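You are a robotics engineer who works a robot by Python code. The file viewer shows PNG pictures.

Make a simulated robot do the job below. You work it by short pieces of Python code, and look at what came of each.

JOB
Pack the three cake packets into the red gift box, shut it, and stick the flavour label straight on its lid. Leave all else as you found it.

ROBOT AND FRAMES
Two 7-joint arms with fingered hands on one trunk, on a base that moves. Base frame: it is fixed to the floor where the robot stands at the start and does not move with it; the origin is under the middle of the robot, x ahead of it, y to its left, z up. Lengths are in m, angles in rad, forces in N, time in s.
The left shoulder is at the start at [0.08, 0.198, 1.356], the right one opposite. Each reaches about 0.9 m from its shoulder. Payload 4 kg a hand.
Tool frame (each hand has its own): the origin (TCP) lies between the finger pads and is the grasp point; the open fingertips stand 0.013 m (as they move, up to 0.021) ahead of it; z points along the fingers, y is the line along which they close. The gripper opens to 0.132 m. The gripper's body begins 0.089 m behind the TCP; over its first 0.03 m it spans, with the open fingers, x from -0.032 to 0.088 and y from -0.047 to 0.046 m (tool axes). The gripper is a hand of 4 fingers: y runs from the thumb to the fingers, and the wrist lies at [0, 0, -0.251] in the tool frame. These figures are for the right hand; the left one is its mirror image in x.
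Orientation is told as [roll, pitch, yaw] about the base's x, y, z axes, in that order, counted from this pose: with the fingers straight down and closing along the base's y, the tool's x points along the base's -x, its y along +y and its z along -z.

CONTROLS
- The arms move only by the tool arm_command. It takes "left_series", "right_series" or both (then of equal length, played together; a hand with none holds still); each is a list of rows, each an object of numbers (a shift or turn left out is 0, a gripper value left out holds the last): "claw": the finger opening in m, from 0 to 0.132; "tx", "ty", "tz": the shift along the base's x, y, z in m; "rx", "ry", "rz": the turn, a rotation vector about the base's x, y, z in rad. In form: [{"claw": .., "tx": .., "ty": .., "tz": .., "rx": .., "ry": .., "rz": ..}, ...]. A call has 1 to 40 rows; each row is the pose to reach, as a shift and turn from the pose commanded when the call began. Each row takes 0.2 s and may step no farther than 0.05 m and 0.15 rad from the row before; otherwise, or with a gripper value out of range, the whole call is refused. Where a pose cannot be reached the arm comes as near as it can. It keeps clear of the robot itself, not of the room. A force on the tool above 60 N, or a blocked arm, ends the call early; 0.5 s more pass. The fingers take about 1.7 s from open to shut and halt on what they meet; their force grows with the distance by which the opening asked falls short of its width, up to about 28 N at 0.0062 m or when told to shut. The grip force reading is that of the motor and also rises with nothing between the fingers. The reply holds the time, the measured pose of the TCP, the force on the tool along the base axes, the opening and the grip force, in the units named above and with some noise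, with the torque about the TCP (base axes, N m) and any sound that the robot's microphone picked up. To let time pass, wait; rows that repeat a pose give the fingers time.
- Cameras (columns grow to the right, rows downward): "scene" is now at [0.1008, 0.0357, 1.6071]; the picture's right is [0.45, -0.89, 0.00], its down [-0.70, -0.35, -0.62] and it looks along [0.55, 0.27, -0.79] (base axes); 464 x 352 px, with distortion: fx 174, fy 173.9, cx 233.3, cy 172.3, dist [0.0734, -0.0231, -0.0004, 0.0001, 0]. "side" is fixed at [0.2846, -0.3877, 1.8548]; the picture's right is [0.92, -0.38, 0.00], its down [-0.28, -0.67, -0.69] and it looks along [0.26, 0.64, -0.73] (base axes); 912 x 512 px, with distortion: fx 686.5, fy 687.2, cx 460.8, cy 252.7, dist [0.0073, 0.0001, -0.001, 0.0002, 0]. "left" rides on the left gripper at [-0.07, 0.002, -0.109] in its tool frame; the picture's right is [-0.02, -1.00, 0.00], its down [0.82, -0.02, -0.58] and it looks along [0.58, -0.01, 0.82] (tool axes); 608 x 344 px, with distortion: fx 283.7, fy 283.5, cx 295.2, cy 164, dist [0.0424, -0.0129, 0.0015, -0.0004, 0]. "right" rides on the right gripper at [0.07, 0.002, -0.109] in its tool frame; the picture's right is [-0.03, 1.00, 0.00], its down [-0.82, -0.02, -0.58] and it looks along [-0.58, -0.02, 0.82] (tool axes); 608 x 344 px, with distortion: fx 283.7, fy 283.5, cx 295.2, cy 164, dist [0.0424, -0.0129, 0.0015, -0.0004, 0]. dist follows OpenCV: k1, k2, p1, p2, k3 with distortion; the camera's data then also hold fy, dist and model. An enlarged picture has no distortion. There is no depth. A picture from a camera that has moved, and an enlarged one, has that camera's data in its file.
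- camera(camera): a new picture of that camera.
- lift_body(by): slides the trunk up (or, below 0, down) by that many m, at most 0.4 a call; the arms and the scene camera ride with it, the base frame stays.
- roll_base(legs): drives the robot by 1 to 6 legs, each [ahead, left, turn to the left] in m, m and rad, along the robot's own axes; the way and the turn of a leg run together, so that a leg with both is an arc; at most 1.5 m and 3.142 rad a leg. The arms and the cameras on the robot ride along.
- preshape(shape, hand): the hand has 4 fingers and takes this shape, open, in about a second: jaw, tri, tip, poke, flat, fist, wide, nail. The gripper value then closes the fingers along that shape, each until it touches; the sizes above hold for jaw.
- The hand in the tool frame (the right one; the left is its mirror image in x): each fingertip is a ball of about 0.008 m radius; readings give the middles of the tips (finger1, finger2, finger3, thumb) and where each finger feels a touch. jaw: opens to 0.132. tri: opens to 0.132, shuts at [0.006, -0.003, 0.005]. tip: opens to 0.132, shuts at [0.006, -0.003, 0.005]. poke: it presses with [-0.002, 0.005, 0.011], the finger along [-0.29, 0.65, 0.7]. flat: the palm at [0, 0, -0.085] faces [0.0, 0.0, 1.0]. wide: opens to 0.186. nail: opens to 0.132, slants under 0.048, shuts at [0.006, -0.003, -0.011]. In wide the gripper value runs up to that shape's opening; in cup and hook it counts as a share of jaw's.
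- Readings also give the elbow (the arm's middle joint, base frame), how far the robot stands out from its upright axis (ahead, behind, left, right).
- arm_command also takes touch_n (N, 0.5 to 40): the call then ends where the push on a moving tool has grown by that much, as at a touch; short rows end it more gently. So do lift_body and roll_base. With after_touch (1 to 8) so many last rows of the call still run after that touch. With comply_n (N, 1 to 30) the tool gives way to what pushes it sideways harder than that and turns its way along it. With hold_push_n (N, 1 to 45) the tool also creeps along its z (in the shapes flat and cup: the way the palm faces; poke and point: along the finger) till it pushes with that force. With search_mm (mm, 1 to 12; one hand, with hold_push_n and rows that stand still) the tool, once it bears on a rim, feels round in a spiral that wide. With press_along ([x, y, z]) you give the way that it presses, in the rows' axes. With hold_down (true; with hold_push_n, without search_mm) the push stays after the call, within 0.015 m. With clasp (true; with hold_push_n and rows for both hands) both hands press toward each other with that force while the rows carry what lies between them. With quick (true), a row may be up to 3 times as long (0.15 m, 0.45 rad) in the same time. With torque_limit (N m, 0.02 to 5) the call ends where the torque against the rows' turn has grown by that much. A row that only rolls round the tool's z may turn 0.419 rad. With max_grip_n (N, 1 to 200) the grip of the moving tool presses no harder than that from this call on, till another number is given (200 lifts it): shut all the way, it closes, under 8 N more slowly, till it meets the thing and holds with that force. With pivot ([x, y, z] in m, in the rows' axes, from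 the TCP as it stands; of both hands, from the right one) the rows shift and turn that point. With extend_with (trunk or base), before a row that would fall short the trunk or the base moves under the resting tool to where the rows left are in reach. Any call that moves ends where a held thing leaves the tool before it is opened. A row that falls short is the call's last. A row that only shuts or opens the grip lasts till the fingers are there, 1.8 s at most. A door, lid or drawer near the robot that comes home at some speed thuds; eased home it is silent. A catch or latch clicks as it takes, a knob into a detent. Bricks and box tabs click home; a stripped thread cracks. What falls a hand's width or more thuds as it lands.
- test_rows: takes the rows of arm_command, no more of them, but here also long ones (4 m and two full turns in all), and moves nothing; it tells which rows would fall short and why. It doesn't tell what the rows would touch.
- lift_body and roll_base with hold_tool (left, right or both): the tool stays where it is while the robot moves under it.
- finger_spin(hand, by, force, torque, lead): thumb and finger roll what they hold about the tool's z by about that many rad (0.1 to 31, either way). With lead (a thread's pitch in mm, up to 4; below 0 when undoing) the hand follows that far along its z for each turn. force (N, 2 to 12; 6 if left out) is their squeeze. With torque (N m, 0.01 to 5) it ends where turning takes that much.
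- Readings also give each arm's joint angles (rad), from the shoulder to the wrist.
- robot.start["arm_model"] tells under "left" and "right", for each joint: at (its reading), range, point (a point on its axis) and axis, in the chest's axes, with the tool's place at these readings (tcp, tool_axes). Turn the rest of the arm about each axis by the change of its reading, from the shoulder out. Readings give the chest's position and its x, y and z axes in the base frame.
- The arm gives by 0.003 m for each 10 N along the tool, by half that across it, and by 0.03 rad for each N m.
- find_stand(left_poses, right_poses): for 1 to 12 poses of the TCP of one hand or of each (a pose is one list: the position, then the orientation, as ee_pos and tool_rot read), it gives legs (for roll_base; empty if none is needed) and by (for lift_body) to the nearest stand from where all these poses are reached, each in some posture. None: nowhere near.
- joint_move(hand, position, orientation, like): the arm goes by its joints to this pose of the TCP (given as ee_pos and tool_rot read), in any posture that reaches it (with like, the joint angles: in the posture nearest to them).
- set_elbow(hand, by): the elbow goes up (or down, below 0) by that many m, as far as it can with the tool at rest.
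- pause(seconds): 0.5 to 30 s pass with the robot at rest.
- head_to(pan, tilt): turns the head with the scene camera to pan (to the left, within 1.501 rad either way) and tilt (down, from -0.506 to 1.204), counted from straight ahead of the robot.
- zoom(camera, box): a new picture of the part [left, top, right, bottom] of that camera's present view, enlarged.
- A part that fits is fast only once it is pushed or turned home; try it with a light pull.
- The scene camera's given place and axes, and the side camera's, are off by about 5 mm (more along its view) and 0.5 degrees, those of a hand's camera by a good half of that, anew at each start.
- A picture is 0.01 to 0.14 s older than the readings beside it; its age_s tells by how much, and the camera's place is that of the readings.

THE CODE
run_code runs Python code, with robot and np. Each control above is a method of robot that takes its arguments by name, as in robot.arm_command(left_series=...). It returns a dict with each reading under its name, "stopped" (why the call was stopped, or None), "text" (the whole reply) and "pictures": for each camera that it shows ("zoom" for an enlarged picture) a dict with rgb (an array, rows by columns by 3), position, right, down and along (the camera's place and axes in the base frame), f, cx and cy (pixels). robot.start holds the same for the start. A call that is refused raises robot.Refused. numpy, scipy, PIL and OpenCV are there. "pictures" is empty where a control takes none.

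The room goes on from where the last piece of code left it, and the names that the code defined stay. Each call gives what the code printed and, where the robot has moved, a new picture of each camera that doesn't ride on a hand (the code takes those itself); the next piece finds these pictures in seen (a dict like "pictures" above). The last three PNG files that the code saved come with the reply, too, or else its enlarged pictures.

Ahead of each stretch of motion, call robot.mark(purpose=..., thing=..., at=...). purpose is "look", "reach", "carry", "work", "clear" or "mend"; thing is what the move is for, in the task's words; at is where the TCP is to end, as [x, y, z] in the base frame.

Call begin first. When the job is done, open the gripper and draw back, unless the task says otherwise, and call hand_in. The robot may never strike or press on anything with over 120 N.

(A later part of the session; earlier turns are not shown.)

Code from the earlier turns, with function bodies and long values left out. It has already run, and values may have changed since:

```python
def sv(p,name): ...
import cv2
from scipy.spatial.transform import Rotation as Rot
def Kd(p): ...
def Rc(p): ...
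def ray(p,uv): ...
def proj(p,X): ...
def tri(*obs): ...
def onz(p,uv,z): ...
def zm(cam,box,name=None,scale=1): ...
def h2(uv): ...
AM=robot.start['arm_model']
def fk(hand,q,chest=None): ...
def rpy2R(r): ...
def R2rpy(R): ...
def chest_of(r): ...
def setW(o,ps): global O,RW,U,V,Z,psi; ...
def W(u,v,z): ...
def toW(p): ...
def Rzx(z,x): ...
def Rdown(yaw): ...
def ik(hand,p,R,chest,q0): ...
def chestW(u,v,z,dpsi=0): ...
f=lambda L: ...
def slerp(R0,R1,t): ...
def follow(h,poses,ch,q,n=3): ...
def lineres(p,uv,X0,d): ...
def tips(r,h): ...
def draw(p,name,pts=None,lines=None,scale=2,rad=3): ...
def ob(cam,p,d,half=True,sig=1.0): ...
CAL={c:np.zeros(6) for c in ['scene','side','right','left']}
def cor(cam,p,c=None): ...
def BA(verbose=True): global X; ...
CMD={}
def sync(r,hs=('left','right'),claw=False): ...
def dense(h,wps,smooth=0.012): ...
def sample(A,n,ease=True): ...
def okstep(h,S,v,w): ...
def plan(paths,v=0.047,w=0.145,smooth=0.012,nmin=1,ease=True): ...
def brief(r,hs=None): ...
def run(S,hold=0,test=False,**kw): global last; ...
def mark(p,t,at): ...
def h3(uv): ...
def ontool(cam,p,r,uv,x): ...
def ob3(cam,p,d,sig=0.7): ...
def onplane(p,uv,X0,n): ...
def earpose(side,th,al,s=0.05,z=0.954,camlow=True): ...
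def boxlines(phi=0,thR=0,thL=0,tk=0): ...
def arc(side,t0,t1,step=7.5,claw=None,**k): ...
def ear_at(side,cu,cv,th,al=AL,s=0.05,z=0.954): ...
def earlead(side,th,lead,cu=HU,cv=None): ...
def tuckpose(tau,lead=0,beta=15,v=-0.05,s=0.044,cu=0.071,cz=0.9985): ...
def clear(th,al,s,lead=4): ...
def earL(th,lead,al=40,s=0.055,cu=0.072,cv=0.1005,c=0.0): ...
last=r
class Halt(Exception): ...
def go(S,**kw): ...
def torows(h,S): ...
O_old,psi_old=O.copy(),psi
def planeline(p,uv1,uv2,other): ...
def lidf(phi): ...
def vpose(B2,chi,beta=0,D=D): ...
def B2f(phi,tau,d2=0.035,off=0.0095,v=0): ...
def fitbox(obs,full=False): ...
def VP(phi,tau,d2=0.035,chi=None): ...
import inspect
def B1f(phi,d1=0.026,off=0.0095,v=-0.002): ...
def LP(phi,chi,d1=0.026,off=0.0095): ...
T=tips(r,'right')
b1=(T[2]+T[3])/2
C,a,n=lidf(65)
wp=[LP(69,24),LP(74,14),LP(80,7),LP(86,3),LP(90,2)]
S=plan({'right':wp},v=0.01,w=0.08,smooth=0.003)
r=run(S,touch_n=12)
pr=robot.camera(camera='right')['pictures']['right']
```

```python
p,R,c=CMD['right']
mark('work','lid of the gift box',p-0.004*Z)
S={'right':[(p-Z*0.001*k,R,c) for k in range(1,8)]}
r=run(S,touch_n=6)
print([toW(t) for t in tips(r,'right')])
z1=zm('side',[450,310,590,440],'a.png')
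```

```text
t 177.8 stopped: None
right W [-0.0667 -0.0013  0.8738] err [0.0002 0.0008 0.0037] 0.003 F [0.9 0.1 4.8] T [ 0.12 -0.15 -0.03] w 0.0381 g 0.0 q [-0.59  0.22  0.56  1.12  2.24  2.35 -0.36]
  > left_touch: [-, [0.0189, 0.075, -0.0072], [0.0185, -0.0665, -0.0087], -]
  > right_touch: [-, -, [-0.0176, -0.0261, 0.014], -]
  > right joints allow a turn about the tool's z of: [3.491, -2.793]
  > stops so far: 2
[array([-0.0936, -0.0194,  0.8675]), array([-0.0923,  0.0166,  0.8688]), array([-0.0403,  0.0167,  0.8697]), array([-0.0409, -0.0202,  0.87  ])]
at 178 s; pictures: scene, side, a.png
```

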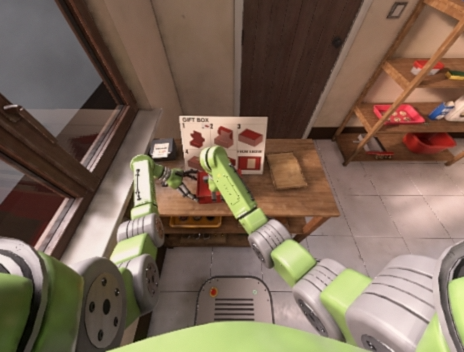

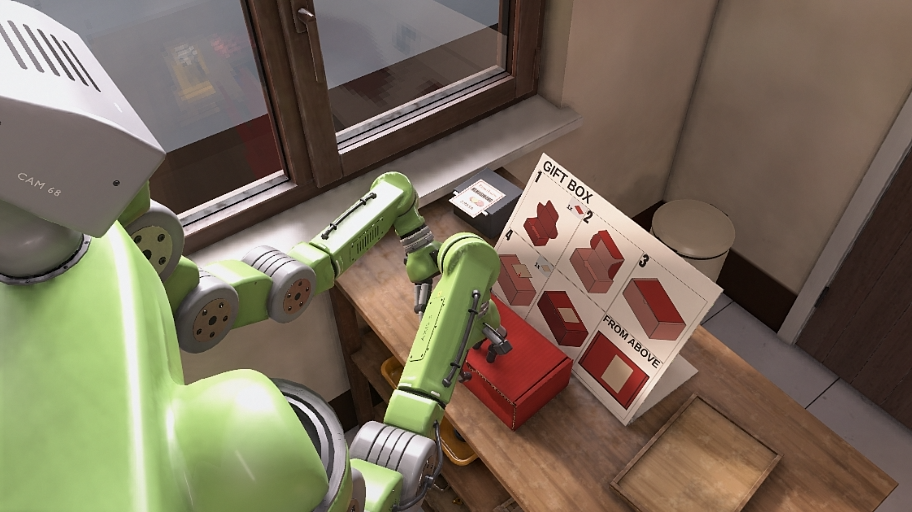

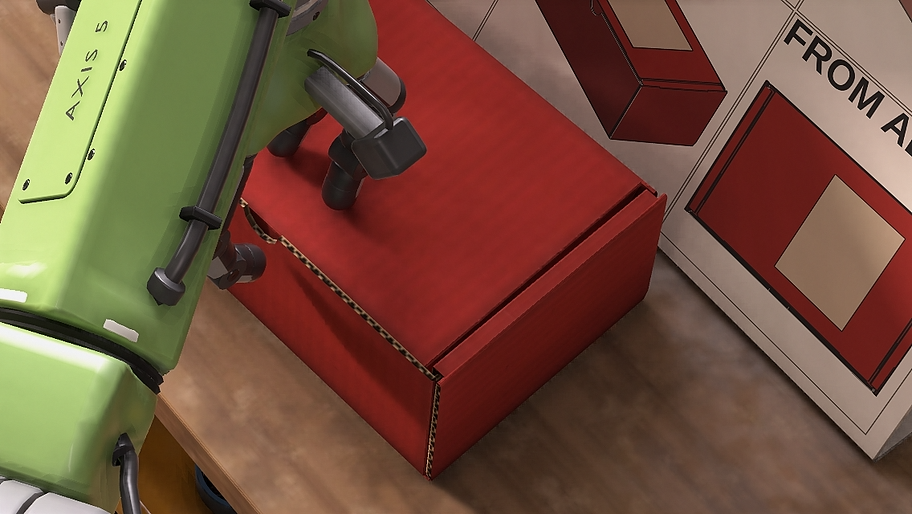

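```python
zc=zm('side',[570,325,665,415],'a.png',2)
zl=zm('side',[440,160,530,240],'b.png',2)
zs=zm('scene',[140,130,190,168],'c.png',2)
print(zc['rgb'].shape,zl['rgb'].shape,zs['rgb'].shape)
```

```text
(514, 912, 3) (514, 912, 3) (354, 464, 3)
at 182 s; pictures: a.png, b.png, c.png
```

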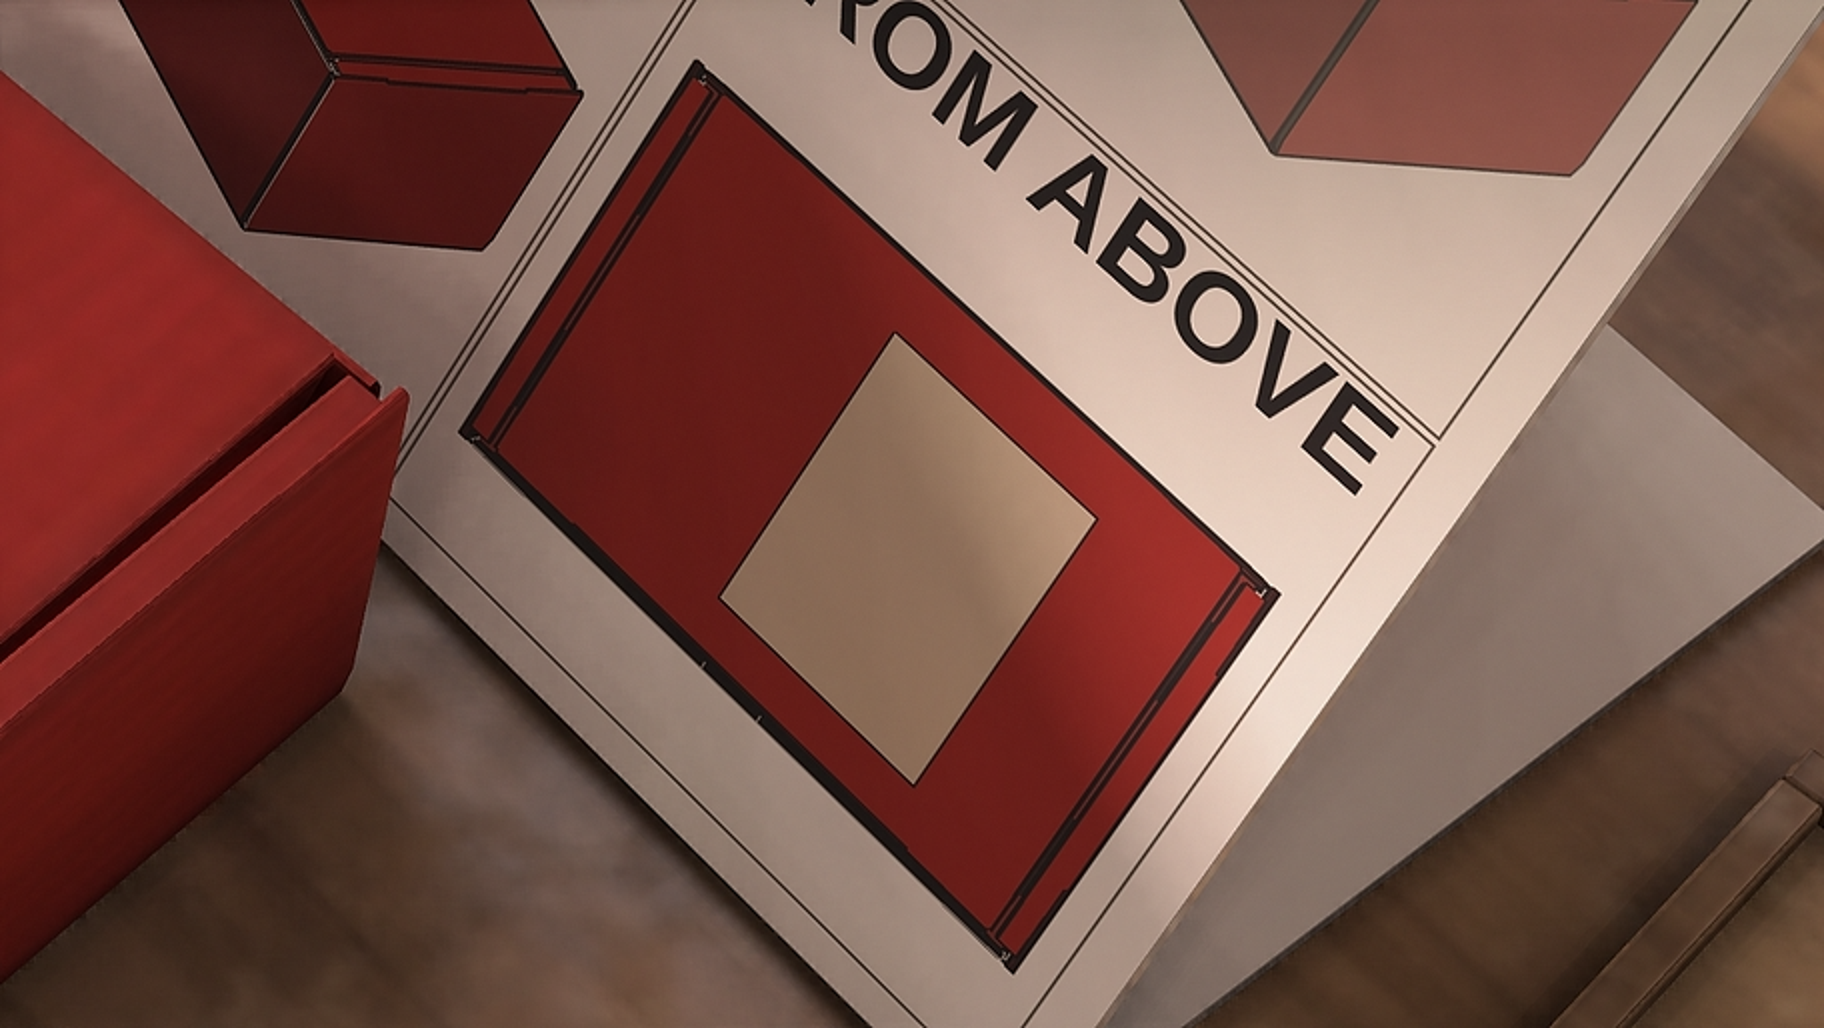

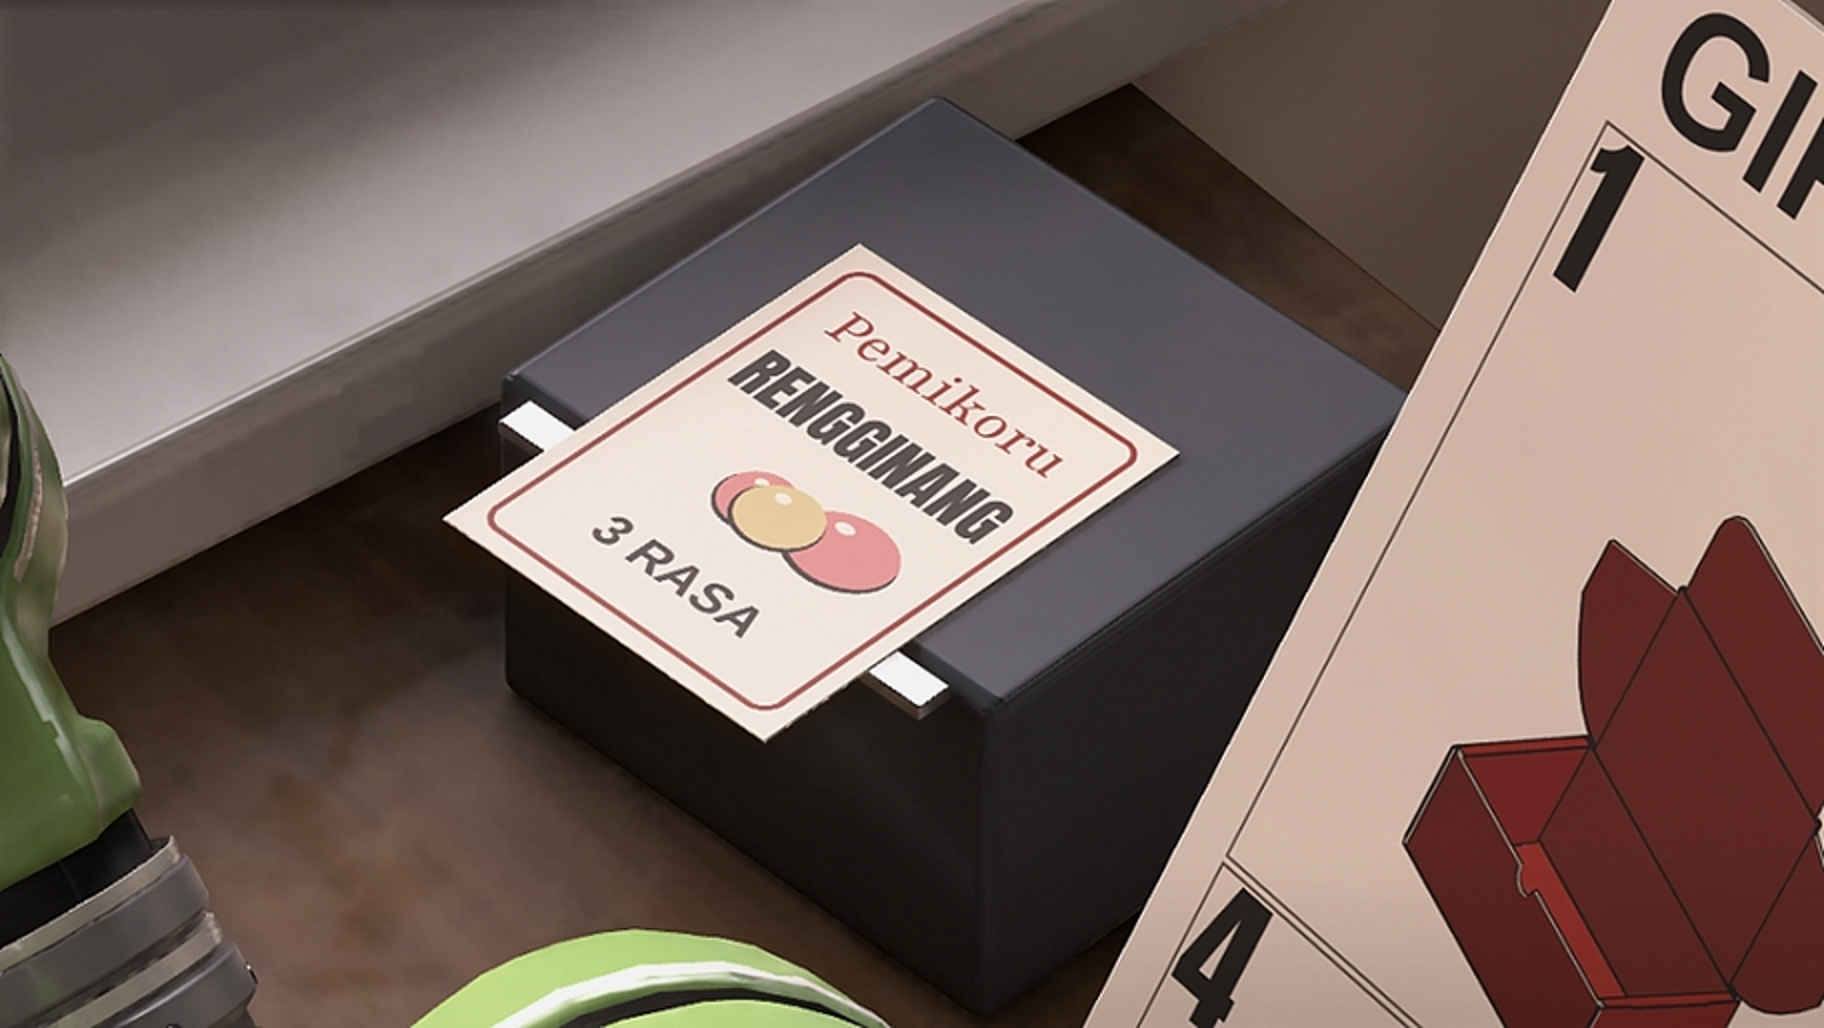

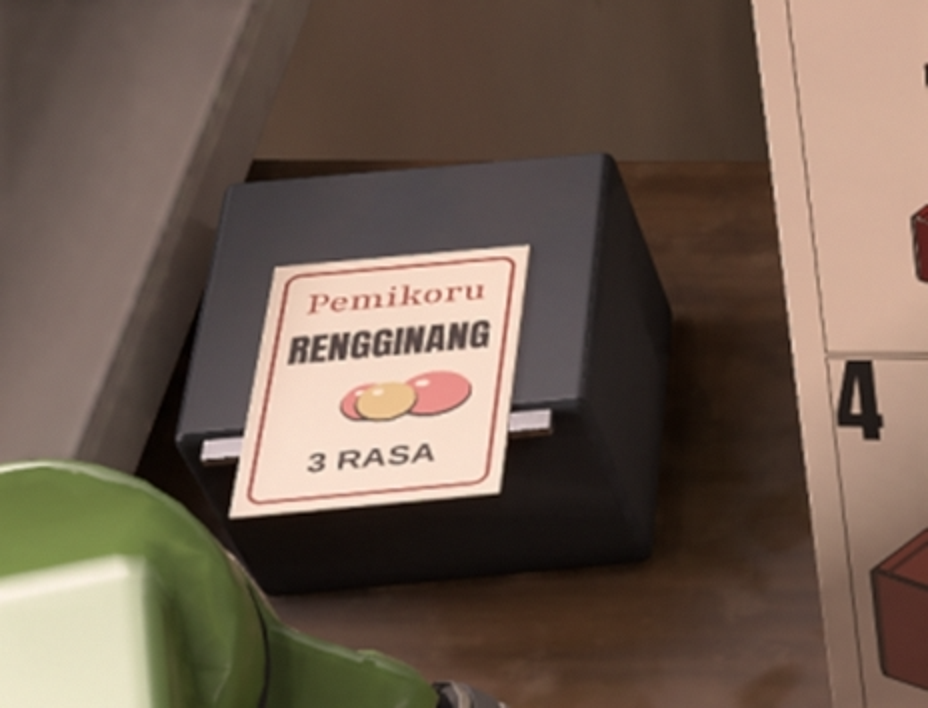

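```python
src=np.float32([[698,64],[1277,594],[1014,969],[462,431]]);dst=np.float32([[.069,.1087],[.069,-.1087],[-.069,-.1087],[-.069,.1087]])
H=cv2.getPerspectiveTransform(src,dst)
L=cv2.perspectiveTransform(np.float32([[[895,332],[1097,519],[914,786],[720,597],[703,663],[759,719]]]),H)[0]
print(L.round(4),L[:4].mean(0))
czl=cor('side',zl);czs=cor('scene',zs)
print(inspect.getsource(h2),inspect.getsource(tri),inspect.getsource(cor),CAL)
pts={'FL':((443,518),(229,518)),'FR':((766,742),(500,493)),'BR':((1180,453),(529,245)),'BL':((860,243),(275,268)),'lipR':((922,708),(552,428)),'lipL':((500,420),(202,458)),'dFR':((995,704),(581,402)),'dFL':((508,376),(179,435)),'dBL':((936,98),(229,186))}
Q={}
for k,(a,b) in pts.items():
    Q[k]=tri((czl,h2(*a)),(czs,h2(*b)));print(k,Q[k],X.get('lab'+k))
```

```text
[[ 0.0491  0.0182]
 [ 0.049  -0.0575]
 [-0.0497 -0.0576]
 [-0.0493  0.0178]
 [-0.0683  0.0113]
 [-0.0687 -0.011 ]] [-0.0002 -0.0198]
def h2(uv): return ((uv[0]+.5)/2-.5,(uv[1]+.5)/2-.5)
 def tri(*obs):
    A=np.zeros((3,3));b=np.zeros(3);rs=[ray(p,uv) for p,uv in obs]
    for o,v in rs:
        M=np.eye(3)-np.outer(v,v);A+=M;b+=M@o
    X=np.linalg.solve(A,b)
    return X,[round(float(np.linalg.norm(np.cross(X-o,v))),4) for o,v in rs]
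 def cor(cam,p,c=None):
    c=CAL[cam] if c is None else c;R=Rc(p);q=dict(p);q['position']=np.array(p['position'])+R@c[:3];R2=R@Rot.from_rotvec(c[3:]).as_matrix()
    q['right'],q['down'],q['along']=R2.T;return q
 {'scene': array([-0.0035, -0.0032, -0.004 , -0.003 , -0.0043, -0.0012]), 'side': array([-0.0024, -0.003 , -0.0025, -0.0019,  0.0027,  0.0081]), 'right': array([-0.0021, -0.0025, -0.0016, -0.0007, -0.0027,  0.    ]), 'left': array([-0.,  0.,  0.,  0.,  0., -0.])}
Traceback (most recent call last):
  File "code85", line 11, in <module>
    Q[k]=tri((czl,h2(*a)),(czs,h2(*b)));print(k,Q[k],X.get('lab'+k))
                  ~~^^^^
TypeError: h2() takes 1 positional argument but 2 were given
at 182 s; pictures: none, as the robot has not moved
```

```python
for k,(a,b) in pts.items():
    Q[k],e=tri((czl,h2(a)),(czs,h2(b)));print(k,Q[k],e,X.get('lab'+k),toW(Q[k]))
print(np.linalg.norm(Q['FL']-Q['FR']),np.linalg.norm(Q['BL']-Q['BR']),np.linalg.norm(Q['FL']-Q['BL']),np.linalg.norm(Q['BR']-Q['FR']))
d=Q['BL']-Q['FL']+Q['BR']-Q['FR'];print(np.degrees(np.arctan2(d[1],d[0])))
for z in (0.846,0.849,0.852):
    P={k:onz(czl,h2(pts[k][0]),z) for k in ('FL','FR','BR','BL')}
    d=P['BL']-P['FL']+P['BR']-P['FR'];e=P['FL']-P['FR']+P['BL']-P['BR']
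    print(z,np.linalg.norm(d)/2,np.linalg.norm(e)/2,np.degrees(np.arctan2(d[1],d[0])),np.degrees(np.arctan2(e[1],e[0]))-90,sum(P.values())/4)
print({k:last[k] for k in last if k not in('text','pictures')})
```

```text
FL [0.683  0.6447 0.8503] [0.0001, 0.0001] [0.6834 0.645  0.8492] [0.1821 0.3519 0.8503]
FR [0.7114 0.5731 0.8505] [0.0001, 0.0001] [0.7114 0.5729 0.8501] [0.1864 0.275  0.8505]
BR [0.8045 0.6105 0.8507] [0.0003, 0.0003] [0.8045 0.6103 0.8504] [0.2866 0.2811 0.8507]
BL [0.777  0.6826 0.8497] [0.0, 0.0] [0.7772 0.6828 0.8491] [0.2832 0.3582 0.8497]
lipR [0.738  0.5697 0.851 ] [0.0001, 0.0001] None [0.2105 0.2634 0.851 ]
lipL [0.7013 0.6636 0.8507] [0.0002, 0.0002] None [0.2053 0.3641 0.8507]
dFR [0.7496 0.5661 0.8508] [0.0, 0.0] None [0.2204 0.2563 0.8508]
dFL [0.7073 0.6744 0.8505] [0.0007, 0.0007] None [0.2144 0.3724 0.8505]
dBL [0.8065 0.7157 0.8478] [0.0003, 0.0003] None [0.3217 0.3802 0.8478]
0.0770247876471645 0.07718899019885023 0.10130748756746576 0.1004009654598645
21.939823363929506
0.846 0.10106464823400346 0.07701272969340277 21.820735075686844 21.56631286870072 [0.7459 0.6319 0.846 ]
0.849 0.10076525942787211 0.07678459107517452 21.820735075686795 21.56631286870075 [0.7445 0.6288 0.849 ]
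0.852 0.10046587062174073 0.07655645245694623 21.820735075686812 21.56631286870075 [0.7431 0.6258 0.852 ]
{'stopped': None, 't': 177.8, 'left_ee_pos': [0.5868, 0.3595, 0.8302], 'left_tool_rot': [-0.004, 0.782, 1.885], 'left_ft_force': [0.5, 0.7, 1.0], 'left_wrist_torque': [-0.02, -0.02, -0.05], 'left_width': 0.1131, 'left_grasp_force': 10.2, 'left_shape': 'wide', 'left_fingertips': [[-0.0178, 0.0422, 0.007], [0.0185, 0.0811, 0.0004], [0.0184, -0.0718, 0.0046], [-0.018, -0.0537, 0.0073]], 'left_touch': [None, [0.0189, 0.075, -0.0072], [0.0185, -0.0665, -0.0087], None], 'left_joint angles': [0.354, 0.258, 0.494, 0.763, 1.501, -2.15, -2.648], 'left_elbow': [0.2806, 0.3519, 1.0619], 'right_ee_pos': [0.5585, 0.231, 0.8738], 'right_tool_rot': [-0.038, -0.001, 1.891], 'right_ft_force': [0.8, 0.4, 4.8], 'right_wrist_torque': [0.16, -0.11, -0.03], 'right_width': 0.0381, 'right_grasp_force': 0.0, 'right_shape': 'jaw', 'right_fingertips': [[0.0181, 0.0271, 0.0053], [-0.0179, 0.0258, 0.004], [-0.0181, -0.0262, 0.0051], [0.0188, -0.0256, 0.0048]], 'right_touch': [None, None, [-0.0176, -0.0261, 0.014], None], 'right_joint angles': [-0.59, 0.216, 0.56, 1.115, 2.244, 2.354, -0.361], 'right_elbow': [0.3457, -0.0022, 1.0628], "right joints allow a turn about the tool's z of": [3.491, -2.793], 'trunk travel left (down, up)': [-0.732, 0.108], 'robot x, y, heading': [0.1003, 0.0376, 0.256], 'stands out': [0.633, 0.275, 0.422, 0.29], 'chest position': [0.1044, 0.0392, 1.3224], 'chest axes': [[0.9679, 0.2512, -0.0021], [-0.2512, 0.9679, -0.0012], [0.0018, 0.0017, 1.0]], 'head pan, tilt': [0.0, 0.951], 'stops so far': 2}
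at 182 s; pictures: none, as the robot has not moved
```

```python
print(AM['left']['range']);print(AM['right']['range'])
ch=chest_of(last)
qL=np.array(last['left_joint angles']);qR=np.array(last['right_joint angles'])
for h,q in (('left',qL),('right',qR)):
    p,R,pts_,axs=fk(h,q,ch);print(h,[toW(x).round(3) for x in pts_],toW(p))
print(toW(ch[0]))
yl=np.radians(21.8);Ul=np.array([np.cos(yl),np.sin(yl),0]);Vl=np.cross(Z,Ul)
LF=(Q['FL']+Q['FR'])/2;LF[2]=0.850
pick=LF+0.010*Ul
def chestW(u,v,z,dyaw=0):
    return (W(u,v,z),Rot.from_rotvec([0,0,0.254+dyaw]).as_matrix())
def placeL(al,s=1,zl=0.864,g=0.0905):
    a=np.radians(al);zt=np.cos(a)*U-np.sin(a)*Z
    return W(0.0503,-0.022,zl)-g*zt,Rzx(zt,s*V)
rng=np.random.default_rng(0)
def sols(h,p,R,ch,n=14):
    lo,hi=np.array(AM[h]['range']).T;out=[]
    for i in range(n):
        q0=np.clip((qL if h=='left' else qR)+rng.normal(0,1,7)*[.3,.3,.4,.3,1.5,1.5,2],lo,hi)
        q,e=ik(h,p,R,ch,q0)
        if e<0.3: out.append(q)
    return out
for s in (1,-1):
    for cz in (1.32,1.25):
        c=chestW(*toW(ch[0])[:2],cz)
        print('pick',s,cz)
        for q in sols('left',pick,Rzx(Ul,s*Vl),c,8): print('  ',q.round(2),toW(fk('left',q,c)[2][3]).round(2))
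```

```text
[[-1.8675, 1.8675], [-1.15192, 2.16421], [-0.45379, 1.65806], [0.03491, 2.56563], [-2.86234, 2.86234], [-2.86234, 2.86234], [-3.00197, 3.00197]]
[[-1.8675, 1.8675], [-1.15192, 2.16421], [-0.45379, 1.65806], [0.03491, 2.56563], [-2.86234, 2.86234], [-2.86234, 2.86234], [-3.00197, 3.00197]]
left [array([-0.466,  0.151,  1.422]), array([-0.466,  0.151,  1.322]), array([-0.425,  0.163,  1.16 ]), array([-0.29 ,  0.203,  1.062]), array([-0.199,  0.23 ,  1.02 ]), array([-0.   ,  0.288,  1.008]), array([-0.   ,  0.239,  0.959])] [-0.0006  0.1111  0.8302]
right [array([-0.493, -0.243,  1.423]), array([-0.493, -0.243,  1.323]), array([-0.462, -0.225,  1.159]), array([-0.338, -0.154,  1.064]), array([-0.248, -0.102,  1.06 ]), array([-0.077, -0.004,  1.125]), array([-0.074, -0.004,  1.055])] [-0.0669 -0.0032  0.874 ]
[-0.5581 -0.04    1.3224]
pick 1 1.32
   [ 0.41  0.55 -0.04  0.48  2.84 -0.75 -2.54] [-0.28  0.22  1.05]
   [ 0.41  0.55 -0.04  0.48  2.84 -0.75 -2.54] [-0.28  0.22  1.05]
   [ 0.41  0.55 -0.04  0.48  2.84 -0.75 -2.54] [-0.28  0.22  1.05]
   [ 0.41  0.57 -0.09  0.52  2.84 -0.74 -2.54] [-0.28  0.22  1.05]
   [ 0.41  0.55 -0.04  0.48  2.84 -0.75 -2.54] [-0.28  0.22  1.05]
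   [ 0.41  0.55 -0.04  0.48  2.84 -0.75 -2.54] [-0.28  0.22  1.05]
pick 1 1.25
   [ 0.41  0.38 -0.1   1.1   2.24 -0.4  -2.06] [-0.33  0.2   0.94]
   [ 0.41  0.14  0.49  0.65  2.45 -0.47 -2.26] [-0.32  0.2   0.97]
   [ 0.41  0.28  0.12  0.96  2.28 -0.41 -2.11] [-0.33  0.2   0.95]
   [ 0.41  0.1   0.71  0.38  2.6  -0.54 -2.37] [-0.31  0.21  0.99]
   [ 0.41  0.24  0.2   0.91  2.31 -0.42 -2.13] [-0.33  0.2   0.95]
   [ 0.41  0.13  0.88  0.05  2.75 -0.66 -2.49] [-0.29  0.21  1.03]
pick -1 1.32
   [ 0.41  0.55 -0.04  0.48  2.84 -0.75  0.6 ] [-0.28  0.22  1.05]
   [ 0.41  0.55 -0.04  0.48 -0.69  0.75 -2.93] [-0.28  0.22  1.05]
   [ 0.41  0.56 -0.08  0.52 -0.69  0.74 -2.92] [-0.28  0.22  1.05]
   [ 0.41  0.57 -0.1   0.53 -0.69  0.74 -2.92] [-0.28  0.22  1.05]
   [ 0.41  0.55 -0.06  0.5  -0.69  0.74 -2.92] [-0.28  0.22  1.05]
   [ 0.41  0.53  0.    0.44 -0.68  0.76 -2.94] [-0.28  0.22  1.05]
   [ 0.41  0.56 -0.07  0.51 -0.69  0.74 -2.92] [-0.28  0.22  1.05]
   [ 0.41  0.58 -0.12  0.54 -0.69  0.73 -2.92] [-0.28  0.22  1.05]
pick -1 1.25
   [ 0.41  0.15  0.47  0.67 -0.93  0.46 -2.48] [-0.32  0.2   0.97]
   [ 0.41  0.1   0.76  0.31 -0.8   0.56 -2.69] [-0.31  0.21  1.  ]
   [ 0.41  0.16  0.44  0.7  -0.95  0.45 -2.46] [-0.32  0.2   0.97]
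   [ 0.41  0.27  0.15  0.94  2.29 -0.41  1.03] [-0.33  0.2   0.95]
   [ 0.41  0.17  0.41  0.73 -0.96  0.45 -2.44] [-0.32  0.2   0.96]
   [ 0.41  0.35 -0.04  1.07 -1.1   0.4  -2.27] [-0.33  0.2   0.94]
   [ 0.41  0.35 -0.04  1.07 -1.1   0.4  -2.27] [-0.33  0.2   0.94]
   [ 0.41  0.19  0.36  0.78 -0.99  0.44 -2.41] [-0.33  0.2   0.96]
at 182 s; pictures: none, as the robot has not moved
```

```python
for k in X: print(k,toW(X[k]).round(3),end='; ')
print();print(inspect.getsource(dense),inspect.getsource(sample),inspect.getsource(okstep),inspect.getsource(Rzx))
ps=seen['side'] if 'side' in seen else None
zk=zm('side',[470,140,740,440],'a.png',2)
zk2=zm('scene',[130,105,280,215],'b.png',3)
```

```text
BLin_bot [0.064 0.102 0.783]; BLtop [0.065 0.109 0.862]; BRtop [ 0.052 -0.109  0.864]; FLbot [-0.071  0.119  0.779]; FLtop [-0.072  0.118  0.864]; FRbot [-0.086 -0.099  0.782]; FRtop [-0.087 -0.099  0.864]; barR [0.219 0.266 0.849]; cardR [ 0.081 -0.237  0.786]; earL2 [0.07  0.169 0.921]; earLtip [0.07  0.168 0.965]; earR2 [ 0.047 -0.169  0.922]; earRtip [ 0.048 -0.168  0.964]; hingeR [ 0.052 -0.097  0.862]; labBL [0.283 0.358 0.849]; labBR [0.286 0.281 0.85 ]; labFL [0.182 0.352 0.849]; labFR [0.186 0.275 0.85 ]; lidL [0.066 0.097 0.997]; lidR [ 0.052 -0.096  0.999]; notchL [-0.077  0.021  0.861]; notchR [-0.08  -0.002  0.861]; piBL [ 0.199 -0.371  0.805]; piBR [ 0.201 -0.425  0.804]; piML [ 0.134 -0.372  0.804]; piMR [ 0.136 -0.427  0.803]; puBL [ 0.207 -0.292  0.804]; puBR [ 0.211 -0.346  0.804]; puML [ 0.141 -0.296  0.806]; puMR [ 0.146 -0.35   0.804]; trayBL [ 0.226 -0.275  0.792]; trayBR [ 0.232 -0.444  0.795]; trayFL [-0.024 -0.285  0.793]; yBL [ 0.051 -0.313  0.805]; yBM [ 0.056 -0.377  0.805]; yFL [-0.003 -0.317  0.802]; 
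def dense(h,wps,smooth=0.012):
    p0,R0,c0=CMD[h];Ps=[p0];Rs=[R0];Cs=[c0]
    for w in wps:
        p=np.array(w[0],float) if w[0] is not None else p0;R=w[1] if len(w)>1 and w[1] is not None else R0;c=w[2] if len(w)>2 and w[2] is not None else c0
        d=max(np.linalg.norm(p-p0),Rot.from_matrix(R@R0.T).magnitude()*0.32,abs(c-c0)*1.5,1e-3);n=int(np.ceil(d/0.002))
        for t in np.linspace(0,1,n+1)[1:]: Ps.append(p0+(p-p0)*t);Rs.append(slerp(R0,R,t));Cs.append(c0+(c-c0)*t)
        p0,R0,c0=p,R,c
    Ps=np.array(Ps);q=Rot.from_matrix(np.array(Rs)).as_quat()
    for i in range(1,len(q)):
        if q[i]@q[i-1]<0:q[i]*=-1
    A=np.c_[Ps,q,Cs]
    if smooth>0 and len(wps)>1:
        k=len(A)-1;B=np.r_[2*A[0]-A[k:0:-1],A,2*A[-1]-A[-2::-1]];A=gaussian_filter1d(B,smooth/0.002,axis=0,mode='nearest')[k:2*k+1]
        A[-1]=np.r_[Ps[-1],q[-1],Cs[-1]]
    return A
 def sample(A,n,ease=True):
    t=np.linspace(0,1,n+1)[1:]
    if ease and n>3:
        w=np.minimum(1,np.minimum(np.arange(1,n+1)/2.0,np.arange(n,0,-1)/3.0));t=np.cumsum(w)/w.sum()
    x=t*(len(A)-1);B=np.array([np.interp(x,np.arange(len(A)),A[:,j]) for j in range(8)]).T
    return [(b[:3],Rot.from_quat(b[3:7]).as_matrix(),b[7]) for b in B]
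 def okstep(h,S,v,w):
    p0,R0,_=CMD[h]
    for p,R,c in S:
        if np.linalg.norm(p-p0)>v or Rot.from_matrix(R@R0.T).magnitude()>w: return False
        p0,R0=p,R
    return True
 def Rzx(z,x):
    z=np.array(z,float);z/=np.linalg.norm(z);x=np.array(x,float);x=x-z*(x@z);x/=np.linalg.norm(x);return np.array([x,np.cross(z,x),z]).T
at 185 s; pictures: a.png, b.png
```

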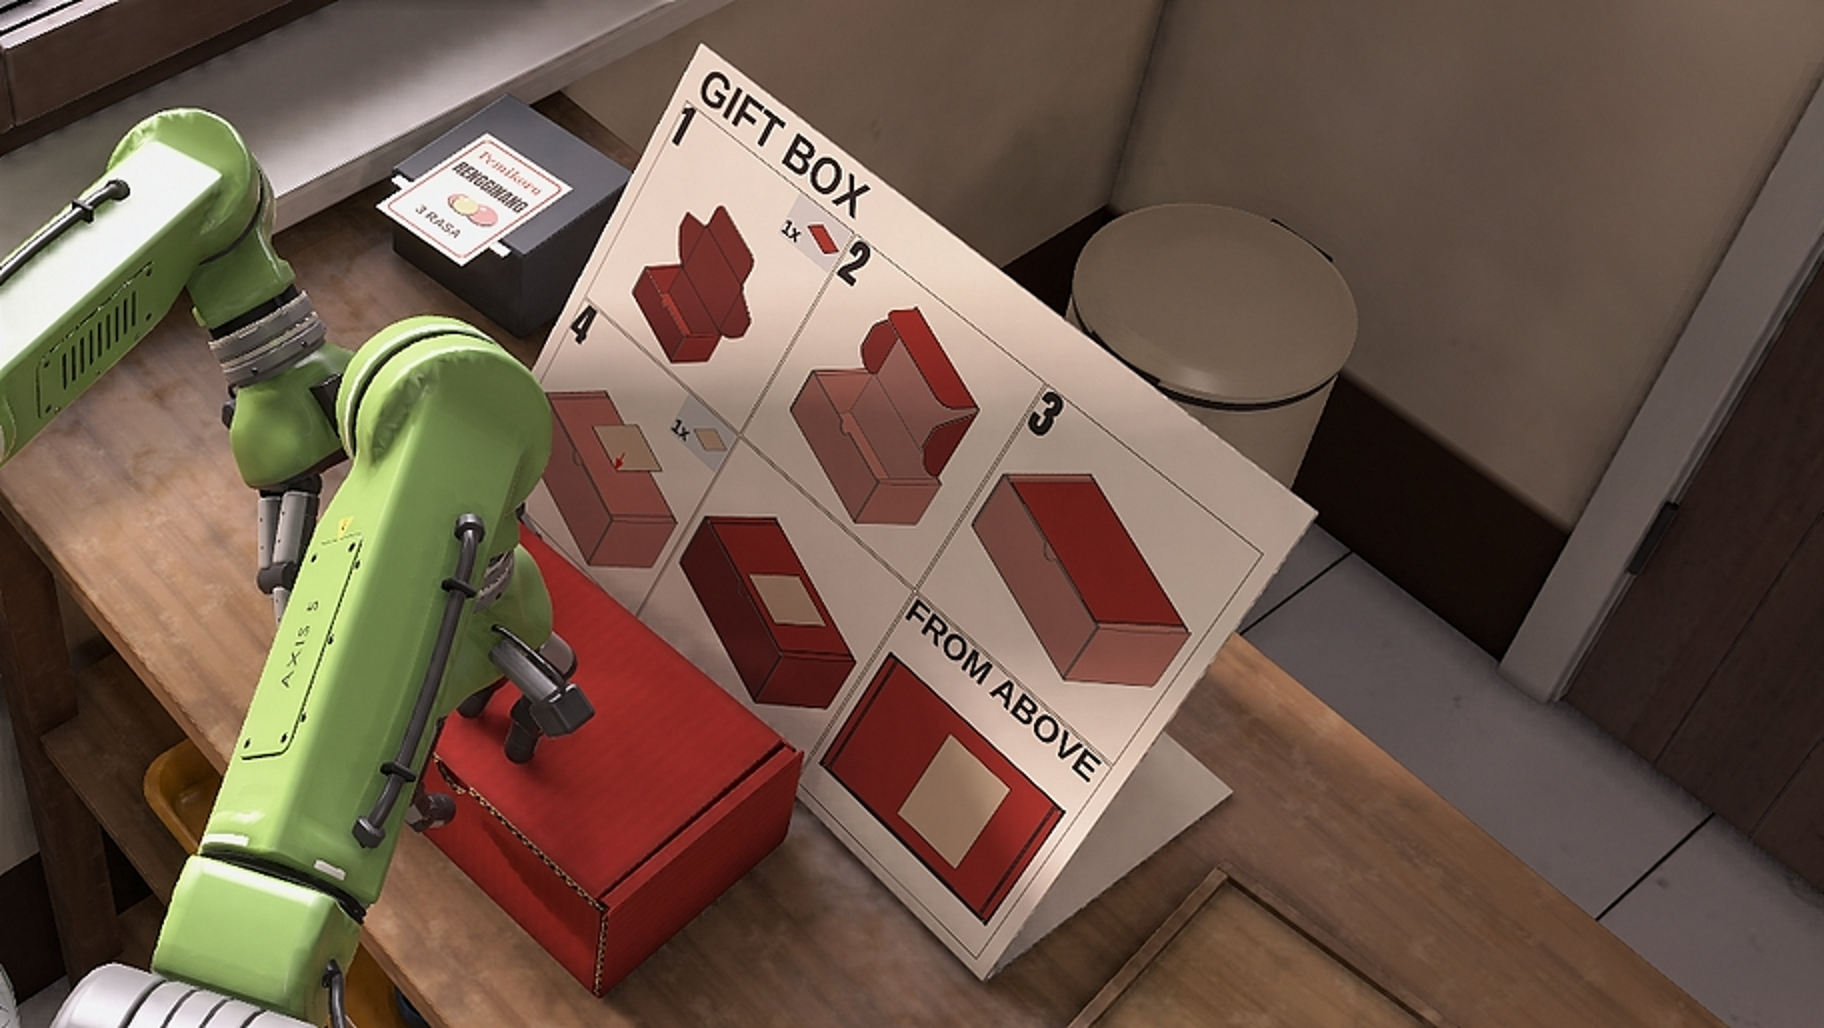

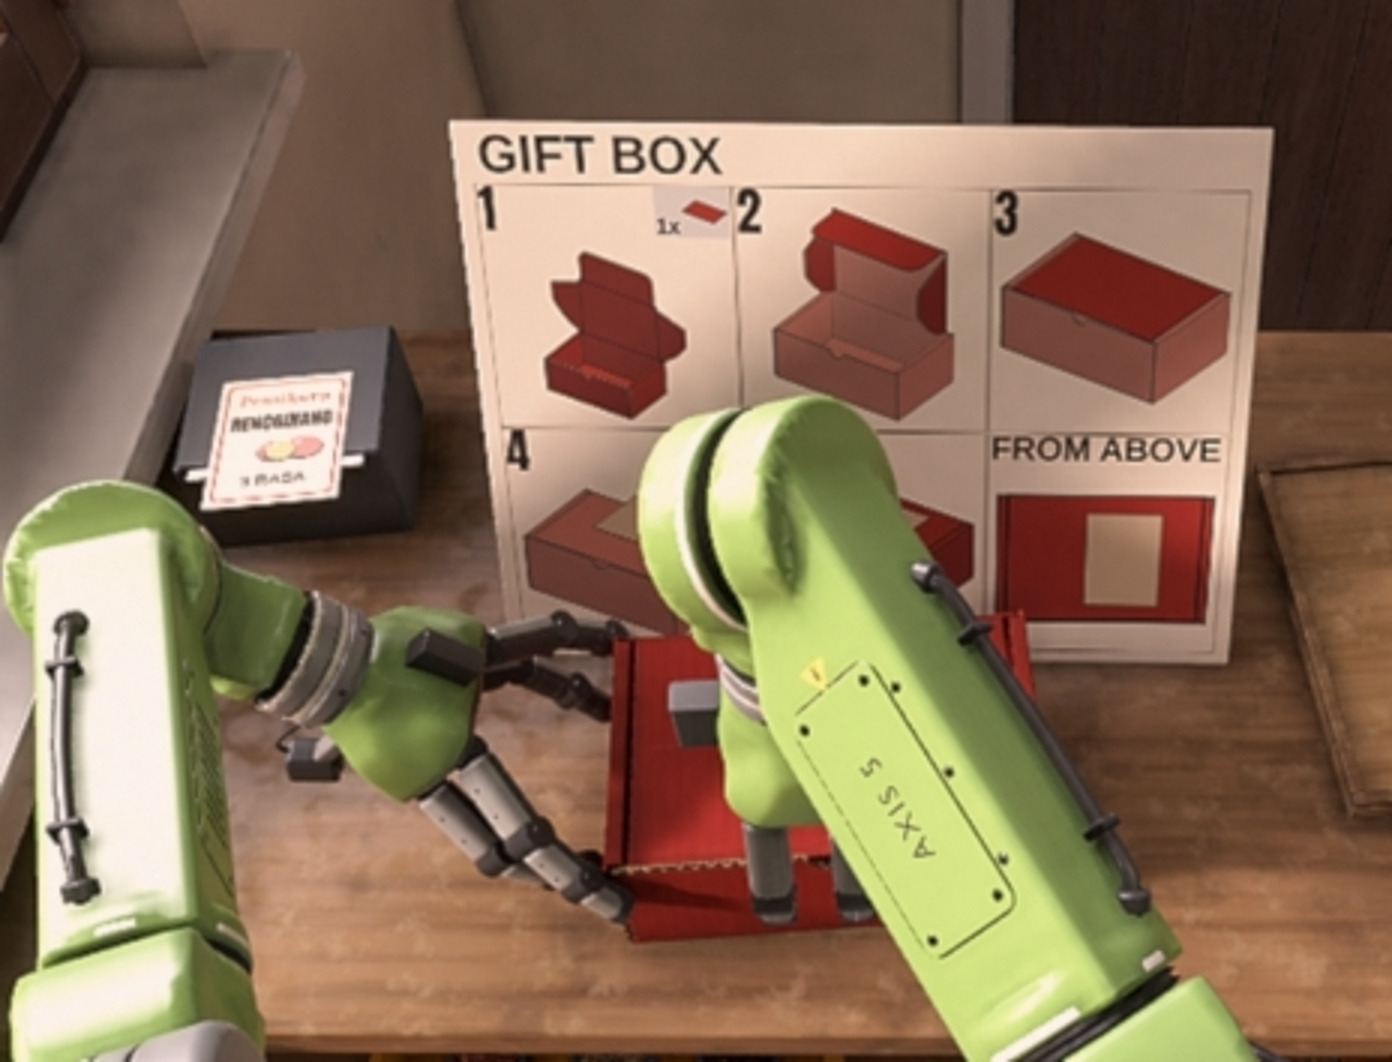

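```python
ck=cor('side',zk);ck2=cor('scene',zk2)
CARD={}
for k,a,b in (('TL',(700,44),(449,121)),('TR',(1316,513),(1274,128)),('BR',(987,978),(1228,663))):
    CARD[k],e=tri((ck,h2(a)),(ck2,h3(b)));print(k,toW(CARD[k]),e)
CARD['BL']=CARD['TL']+CARD['BR']-CARD['TR'];print(toW(CARD['BL']))
s1=onz(ck2,h3((293,52)),0.855);s2=onz(ck2,h3((130,478)),0.855);print('sill',toW(s1),toW(s2),toW(onz(ck,h2((275,207)),0.855)),toW(onz(ck,h2((680,2)),0.855)))
def obb(c,ax,hs): return (np.array(c),np.array(ax),np.array(hs))
e1=CARD['TL']-CARD['TR'];e2=CARD['TR']-CARD['BR'];l1=np.linalg.norm(e1);l2=np.linalg.norm(e2);e1/=l1;e2/=l2
Uo=np.array([np.cos(psi_old),np.sin(psi_old),0]);Vo=np.cross(Z,Uo)
OB={'card':obb((CARD['TL']+CARD['BR'])/2,[e1,e2,np.cross(e1,e2)],[l1/2,l2/2,.003]),
 'box':obb(W(0,-0.002,0.823),[U,V,Z],[.069,.1087,.0415]),
 'disp':obb((Q['dFR']+Q['dBL'])/2*[1,1,0]+Z*0.816,[Ul,Vl,Z],[.055,.059,.034]),
 'sill':obb(s2*[1,1,0]+Vo*0.1+Z*0.84,[Uo,Vo,Z],[1,.1,.016]),
 'table':obb(O_old+Uo*0.13+Z*0.762-Vo*0.1,[Uo,Vo,Z],[.252,.6,.02])}
def spheres(h,p,R,c):
    s=[]
    for x in (-.018,.018):
        for y in (-1,1):
            s+=[(x,y*(c/2+.008),.005,.009),(x,y*(c/2+.022),-.013,.011),(x,y*(.039+.3*c),-.041,.012),(x,y*.035,-.085,.014)]
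    s+=[(0,0,-.12,.052),(.07 if h=='right' else -.07,0,-.109,.022),(0,0,-.18,.045),(0,0,-.251,.066)]
    s=np.array(s);return p+s[:,:3]@R.T,s[:,3]
def clear(h,pose):
    P,r=spheres(h,*pose);o={}
    for k,(c,ax,hs) in OB.items():
        d=np.abs((P-c)@ax.T)-hs;dd=np.linalg.norm(np.maximum(d,0),axis=1)+np.minimum(d.max(1),0)-r;o[k]=round(float(dd.min()),3)
    return o
def gap(pl,pr):
    A,a=spheres('left',*pl);B,b=spheres('right',*pr);return round(float((np.linalg.norm(A[:,None]-B[None],axis=2)-a[:,None]-b[None]).min()),3)
Rpick=Rzx(Ul,Vl)
print(clear('left',(pick,Rpick,0.024)))
```

```text
TL [0.2658 0.1709 1.0449] [0.0007, 0.0007]
TR [ 0.2301 -0.2487  1.0465] [0.0007, 0.0007]
BR [ 0.0839 -0.2367  0.7836] [0.0009, 0.0009]
[0.1197 0.1828 0.782 ]
sill [0.6117 0.3698 0.855 ] [0.2055 0.3957 0.855 ] [0.1304 0.3897 0.855 ] [0.4719 0.3679 0.855 ]
{'card': 0.058, 'box': 0.111, 'disp': 0.008, 'sill': 0.045, 'table': 0.002}
at 185 s; pictures: none, as the robot has not moved
```

```python
a6=np.radians(6);ztp=np.cos(a6)*Ul-np.sin(a6)*Z;Rpick=Rzx(ztp,Vl)
DZ=0.06
pre=LF-0.045*Ul+Z*0.003
def Rpress(lean): l=np.radians(lean);return Rzx(np.sin(l)*U-np.cos(l)*Z,U)
stand=W(0.0,-0.25,0.94)
sv={h:list(CMD[h]) for h in CMD}
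pL,RL,_=CMD['left'];pR,RR,cR=CMD['right']
back=pL-RL[:,2]*0.045
q1,e=ik('left',back,RL,ch,qL);q2,e2=ik('left',pre+DZ*Z,Rpick,ch,np.array([.4,.1,.5,.8,2.3,-.5,-2.1]));print(q1.round(2),q2.round(2),e,e2)
wl=[(back,RL,0.16)]
for t,c in ((.2,.14),(.4,.11),(.6,.08),(.8,.05)):
    p,R,_,_=fk('left',q1+(q2-q1)*t,ch);wl.append((p,R,c))
wl.append((pre+DZ*Z,Rpick,0.026))
for w in wl: print(toW(w[0]).round(3),clear('left',w))
wr=[(pR+0.035*Z,RR,cR),(W(-0.04,-0.1,0.97),slerp(RR,Rpress(6),0.45),cR),(stand+DZ*Z,Rpress(6),0.03)]
CMD['left'][2]=0.16
S=plan({'left':wl,'right':wr},smooth=0.012)
print(len(S['left']))
for a,b in zip(S['left'],S['right']): print(toW(a[0]).round(3),round(a[2],3),min(clear('left',a).items(),key=lambda x:x[1]),toW(b[0]).round(3),min(clear('right',b).items(),key=lambda x:x[1]),gap(a,b))
print([x[0].round(2) for x in follow('right',[w[:2] for w in wr],ch,qR)])
run(S,test=True)
CMD['left'][2]=0.10
```

```text
[ 0.42  0.26  0.58  0.73  1.59 -2.29 -2.56] [ 0.45 -0.2   0.83  0.71  2.01 -0.4  -1.86] 4.378694281012631e-05 0.0002859830832148237
[0.    0.144 0.861] {'card': 0.037, 'box': 0.02, 'disp': 0.137, 'sill': 0.12, 'table': 0.054}
[0.051 0.111 0.892] {'card': 0.023, 'box': 0.011, 'disp': 0.121, 'sill': 0.118, 'table': 0.072}
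[0.101 0.119 0.925] {'card': 0.019, 'box': 0.059, 'disp': 0.109, 'sill': 0.103, 'table': 0.089}
[0.139 0.163 0.946] {'card': 0.017, 'box': 0.071, 'disp': 0.087, 'sill': 0.092, 'table': 0.098}
[0.154 0.233 0.943] {'card': 0.047, 'box': 0.088, 'disp': 0.078, 'sill': 0.084, 'table': 0.094}
[0.139 0.311 0.913] {'card': 0.108, 'box': 0.119, 'disp': 0.076, 'sill': 0.066, 'table': 0.077}
22
[0.    0.128 0.844] 0.16 ('box', 0.011) [-0.067 -0.002  0.883] ('box', 0.005) 0.081
[0.006 0.14  0.865] 0.158 ('box', 0.011) [-0.066 -0.005  0.904] ('box', 0.026) 0.092
[0.02  0.132 0.873] 0.152 ('box', 0.009) [-0.064 -0.015  0.914] ('box', 0.036) 0.084
[0.033 0.123 0.881] 0.147 ('box', -0.004) [-0.06  -0.026  0.921] ('box', 0.044) 0.075
[0.047 0.114 0.889] 0.142 ('box', 0.007) [-0.057 -0.038  0.929] ('box', 0.05) 0.069
[0.06  0.113 0.898] 0.135 ('box', 0.02) [-0.054 -0.049  0.936] ('box', 0.057) 0.074
[0.073 0.114 0.906] 0.127 ('card', 0.021) [-0.051 -0.06   0.944] ('box', 0.065) 0.086
[0.086 0.116 0.915] 0.119 ('card', 0.02) [-0.048 -0.072  0.951] ('box', 0.072) 0.098
[0.099 0.119 0.923] 0.111 ('card', 0.02) [-0.045 -0.083  0.959] ('box', 0.079) 0.116
[0.109 0.128 0.929] 0.103 ('card', 0.019) [-0.042 -0.095  0.966] ('box', 0.086) 0.138
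[0.119 0.139 0.935] 0.096 ('card', 0.018) [-0.038 -0.107  0.971] ('box', 0.091) 0.162
[0.129 0.151 0.94 ] 0.088 ('card', 0.018) [-0.034 -0.122  0.974] ('box', 0.095) 0.188
[0.138 0.163 0.945] 0.081 ('card', 0.017) [-0.03  -0.136  0.977] ('box', 0.098) 0.217
[0.143 0.179 0.945] 0.073 ('card', 0.02) [-0.027 -0.15   0.98 ] ('box', 0.101) 0.25
[0.147 0.197 0.944] 0.065 ('card', 0.027) [-0.023 -0.164  0.983] ('box', 0.106) 0.282
[0.15  0.214 0.944] 0.058 ('card', 0.036) [-0.019 -0.179  0.986] ('box', 0.113) 0.311
[0.153 0.232 0.942] 0.05 ('card', 0.047) [-0.015 -0.193  0.989] ('box', 0.121) 0.328
[0.151 0.252 0.936] 0.044 ('card', 0.061) [-0.011 -0.207  0.991] ('box', 0.13) 0.349
[0.147 0.271 0.928] 0.038 ('card', 0.076) [-0.008 -0.221  0.994] ('box', 0.14) 0.371
[0.143 0.291 0.921] 0.032 ('disp', 0.075) [-0.004 -0.236  0.997] ('card', 0.151) 0.395
[0.141 0.304 0.916] 0.028 ('sill', 0.07) [-0.001 -0.245  0.999] ('card', 0.15) 0.411
[0.139 0.311 0.913] 0.026 ('sill', 0.066) [-0.   -0.25  1.  ] ('card', 0.15) 0.419
[array([-0.59,  0.21,  0.66,  1.09,  2.15,  2.48, -0.45]), array([-0.39,  0.02,  1.13,  0.88,  2.05,  2.59, -1.45]), array([-0.05,  0.02,  1.34,  0.64,  2.21,  2.44, -2.52])]
22 rows; every row is in reach
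left fingertips at the last pose, as now bent (base frame): [[0.673, 0.579, 0.955], [0.658, 0.612, 0.994], [0.647, 0.608, 0.842], [0.665, 0.576, 0.859]]
right fingertips at the last pose, as now bent (base frame): [[0.726, -0.004, 0.997], [0.692, -0.014, 0.993], [0.675, 0.035, 0.993], [0.71, 0.047, 0.997]]
at 187 s; pictures: scene, side
```

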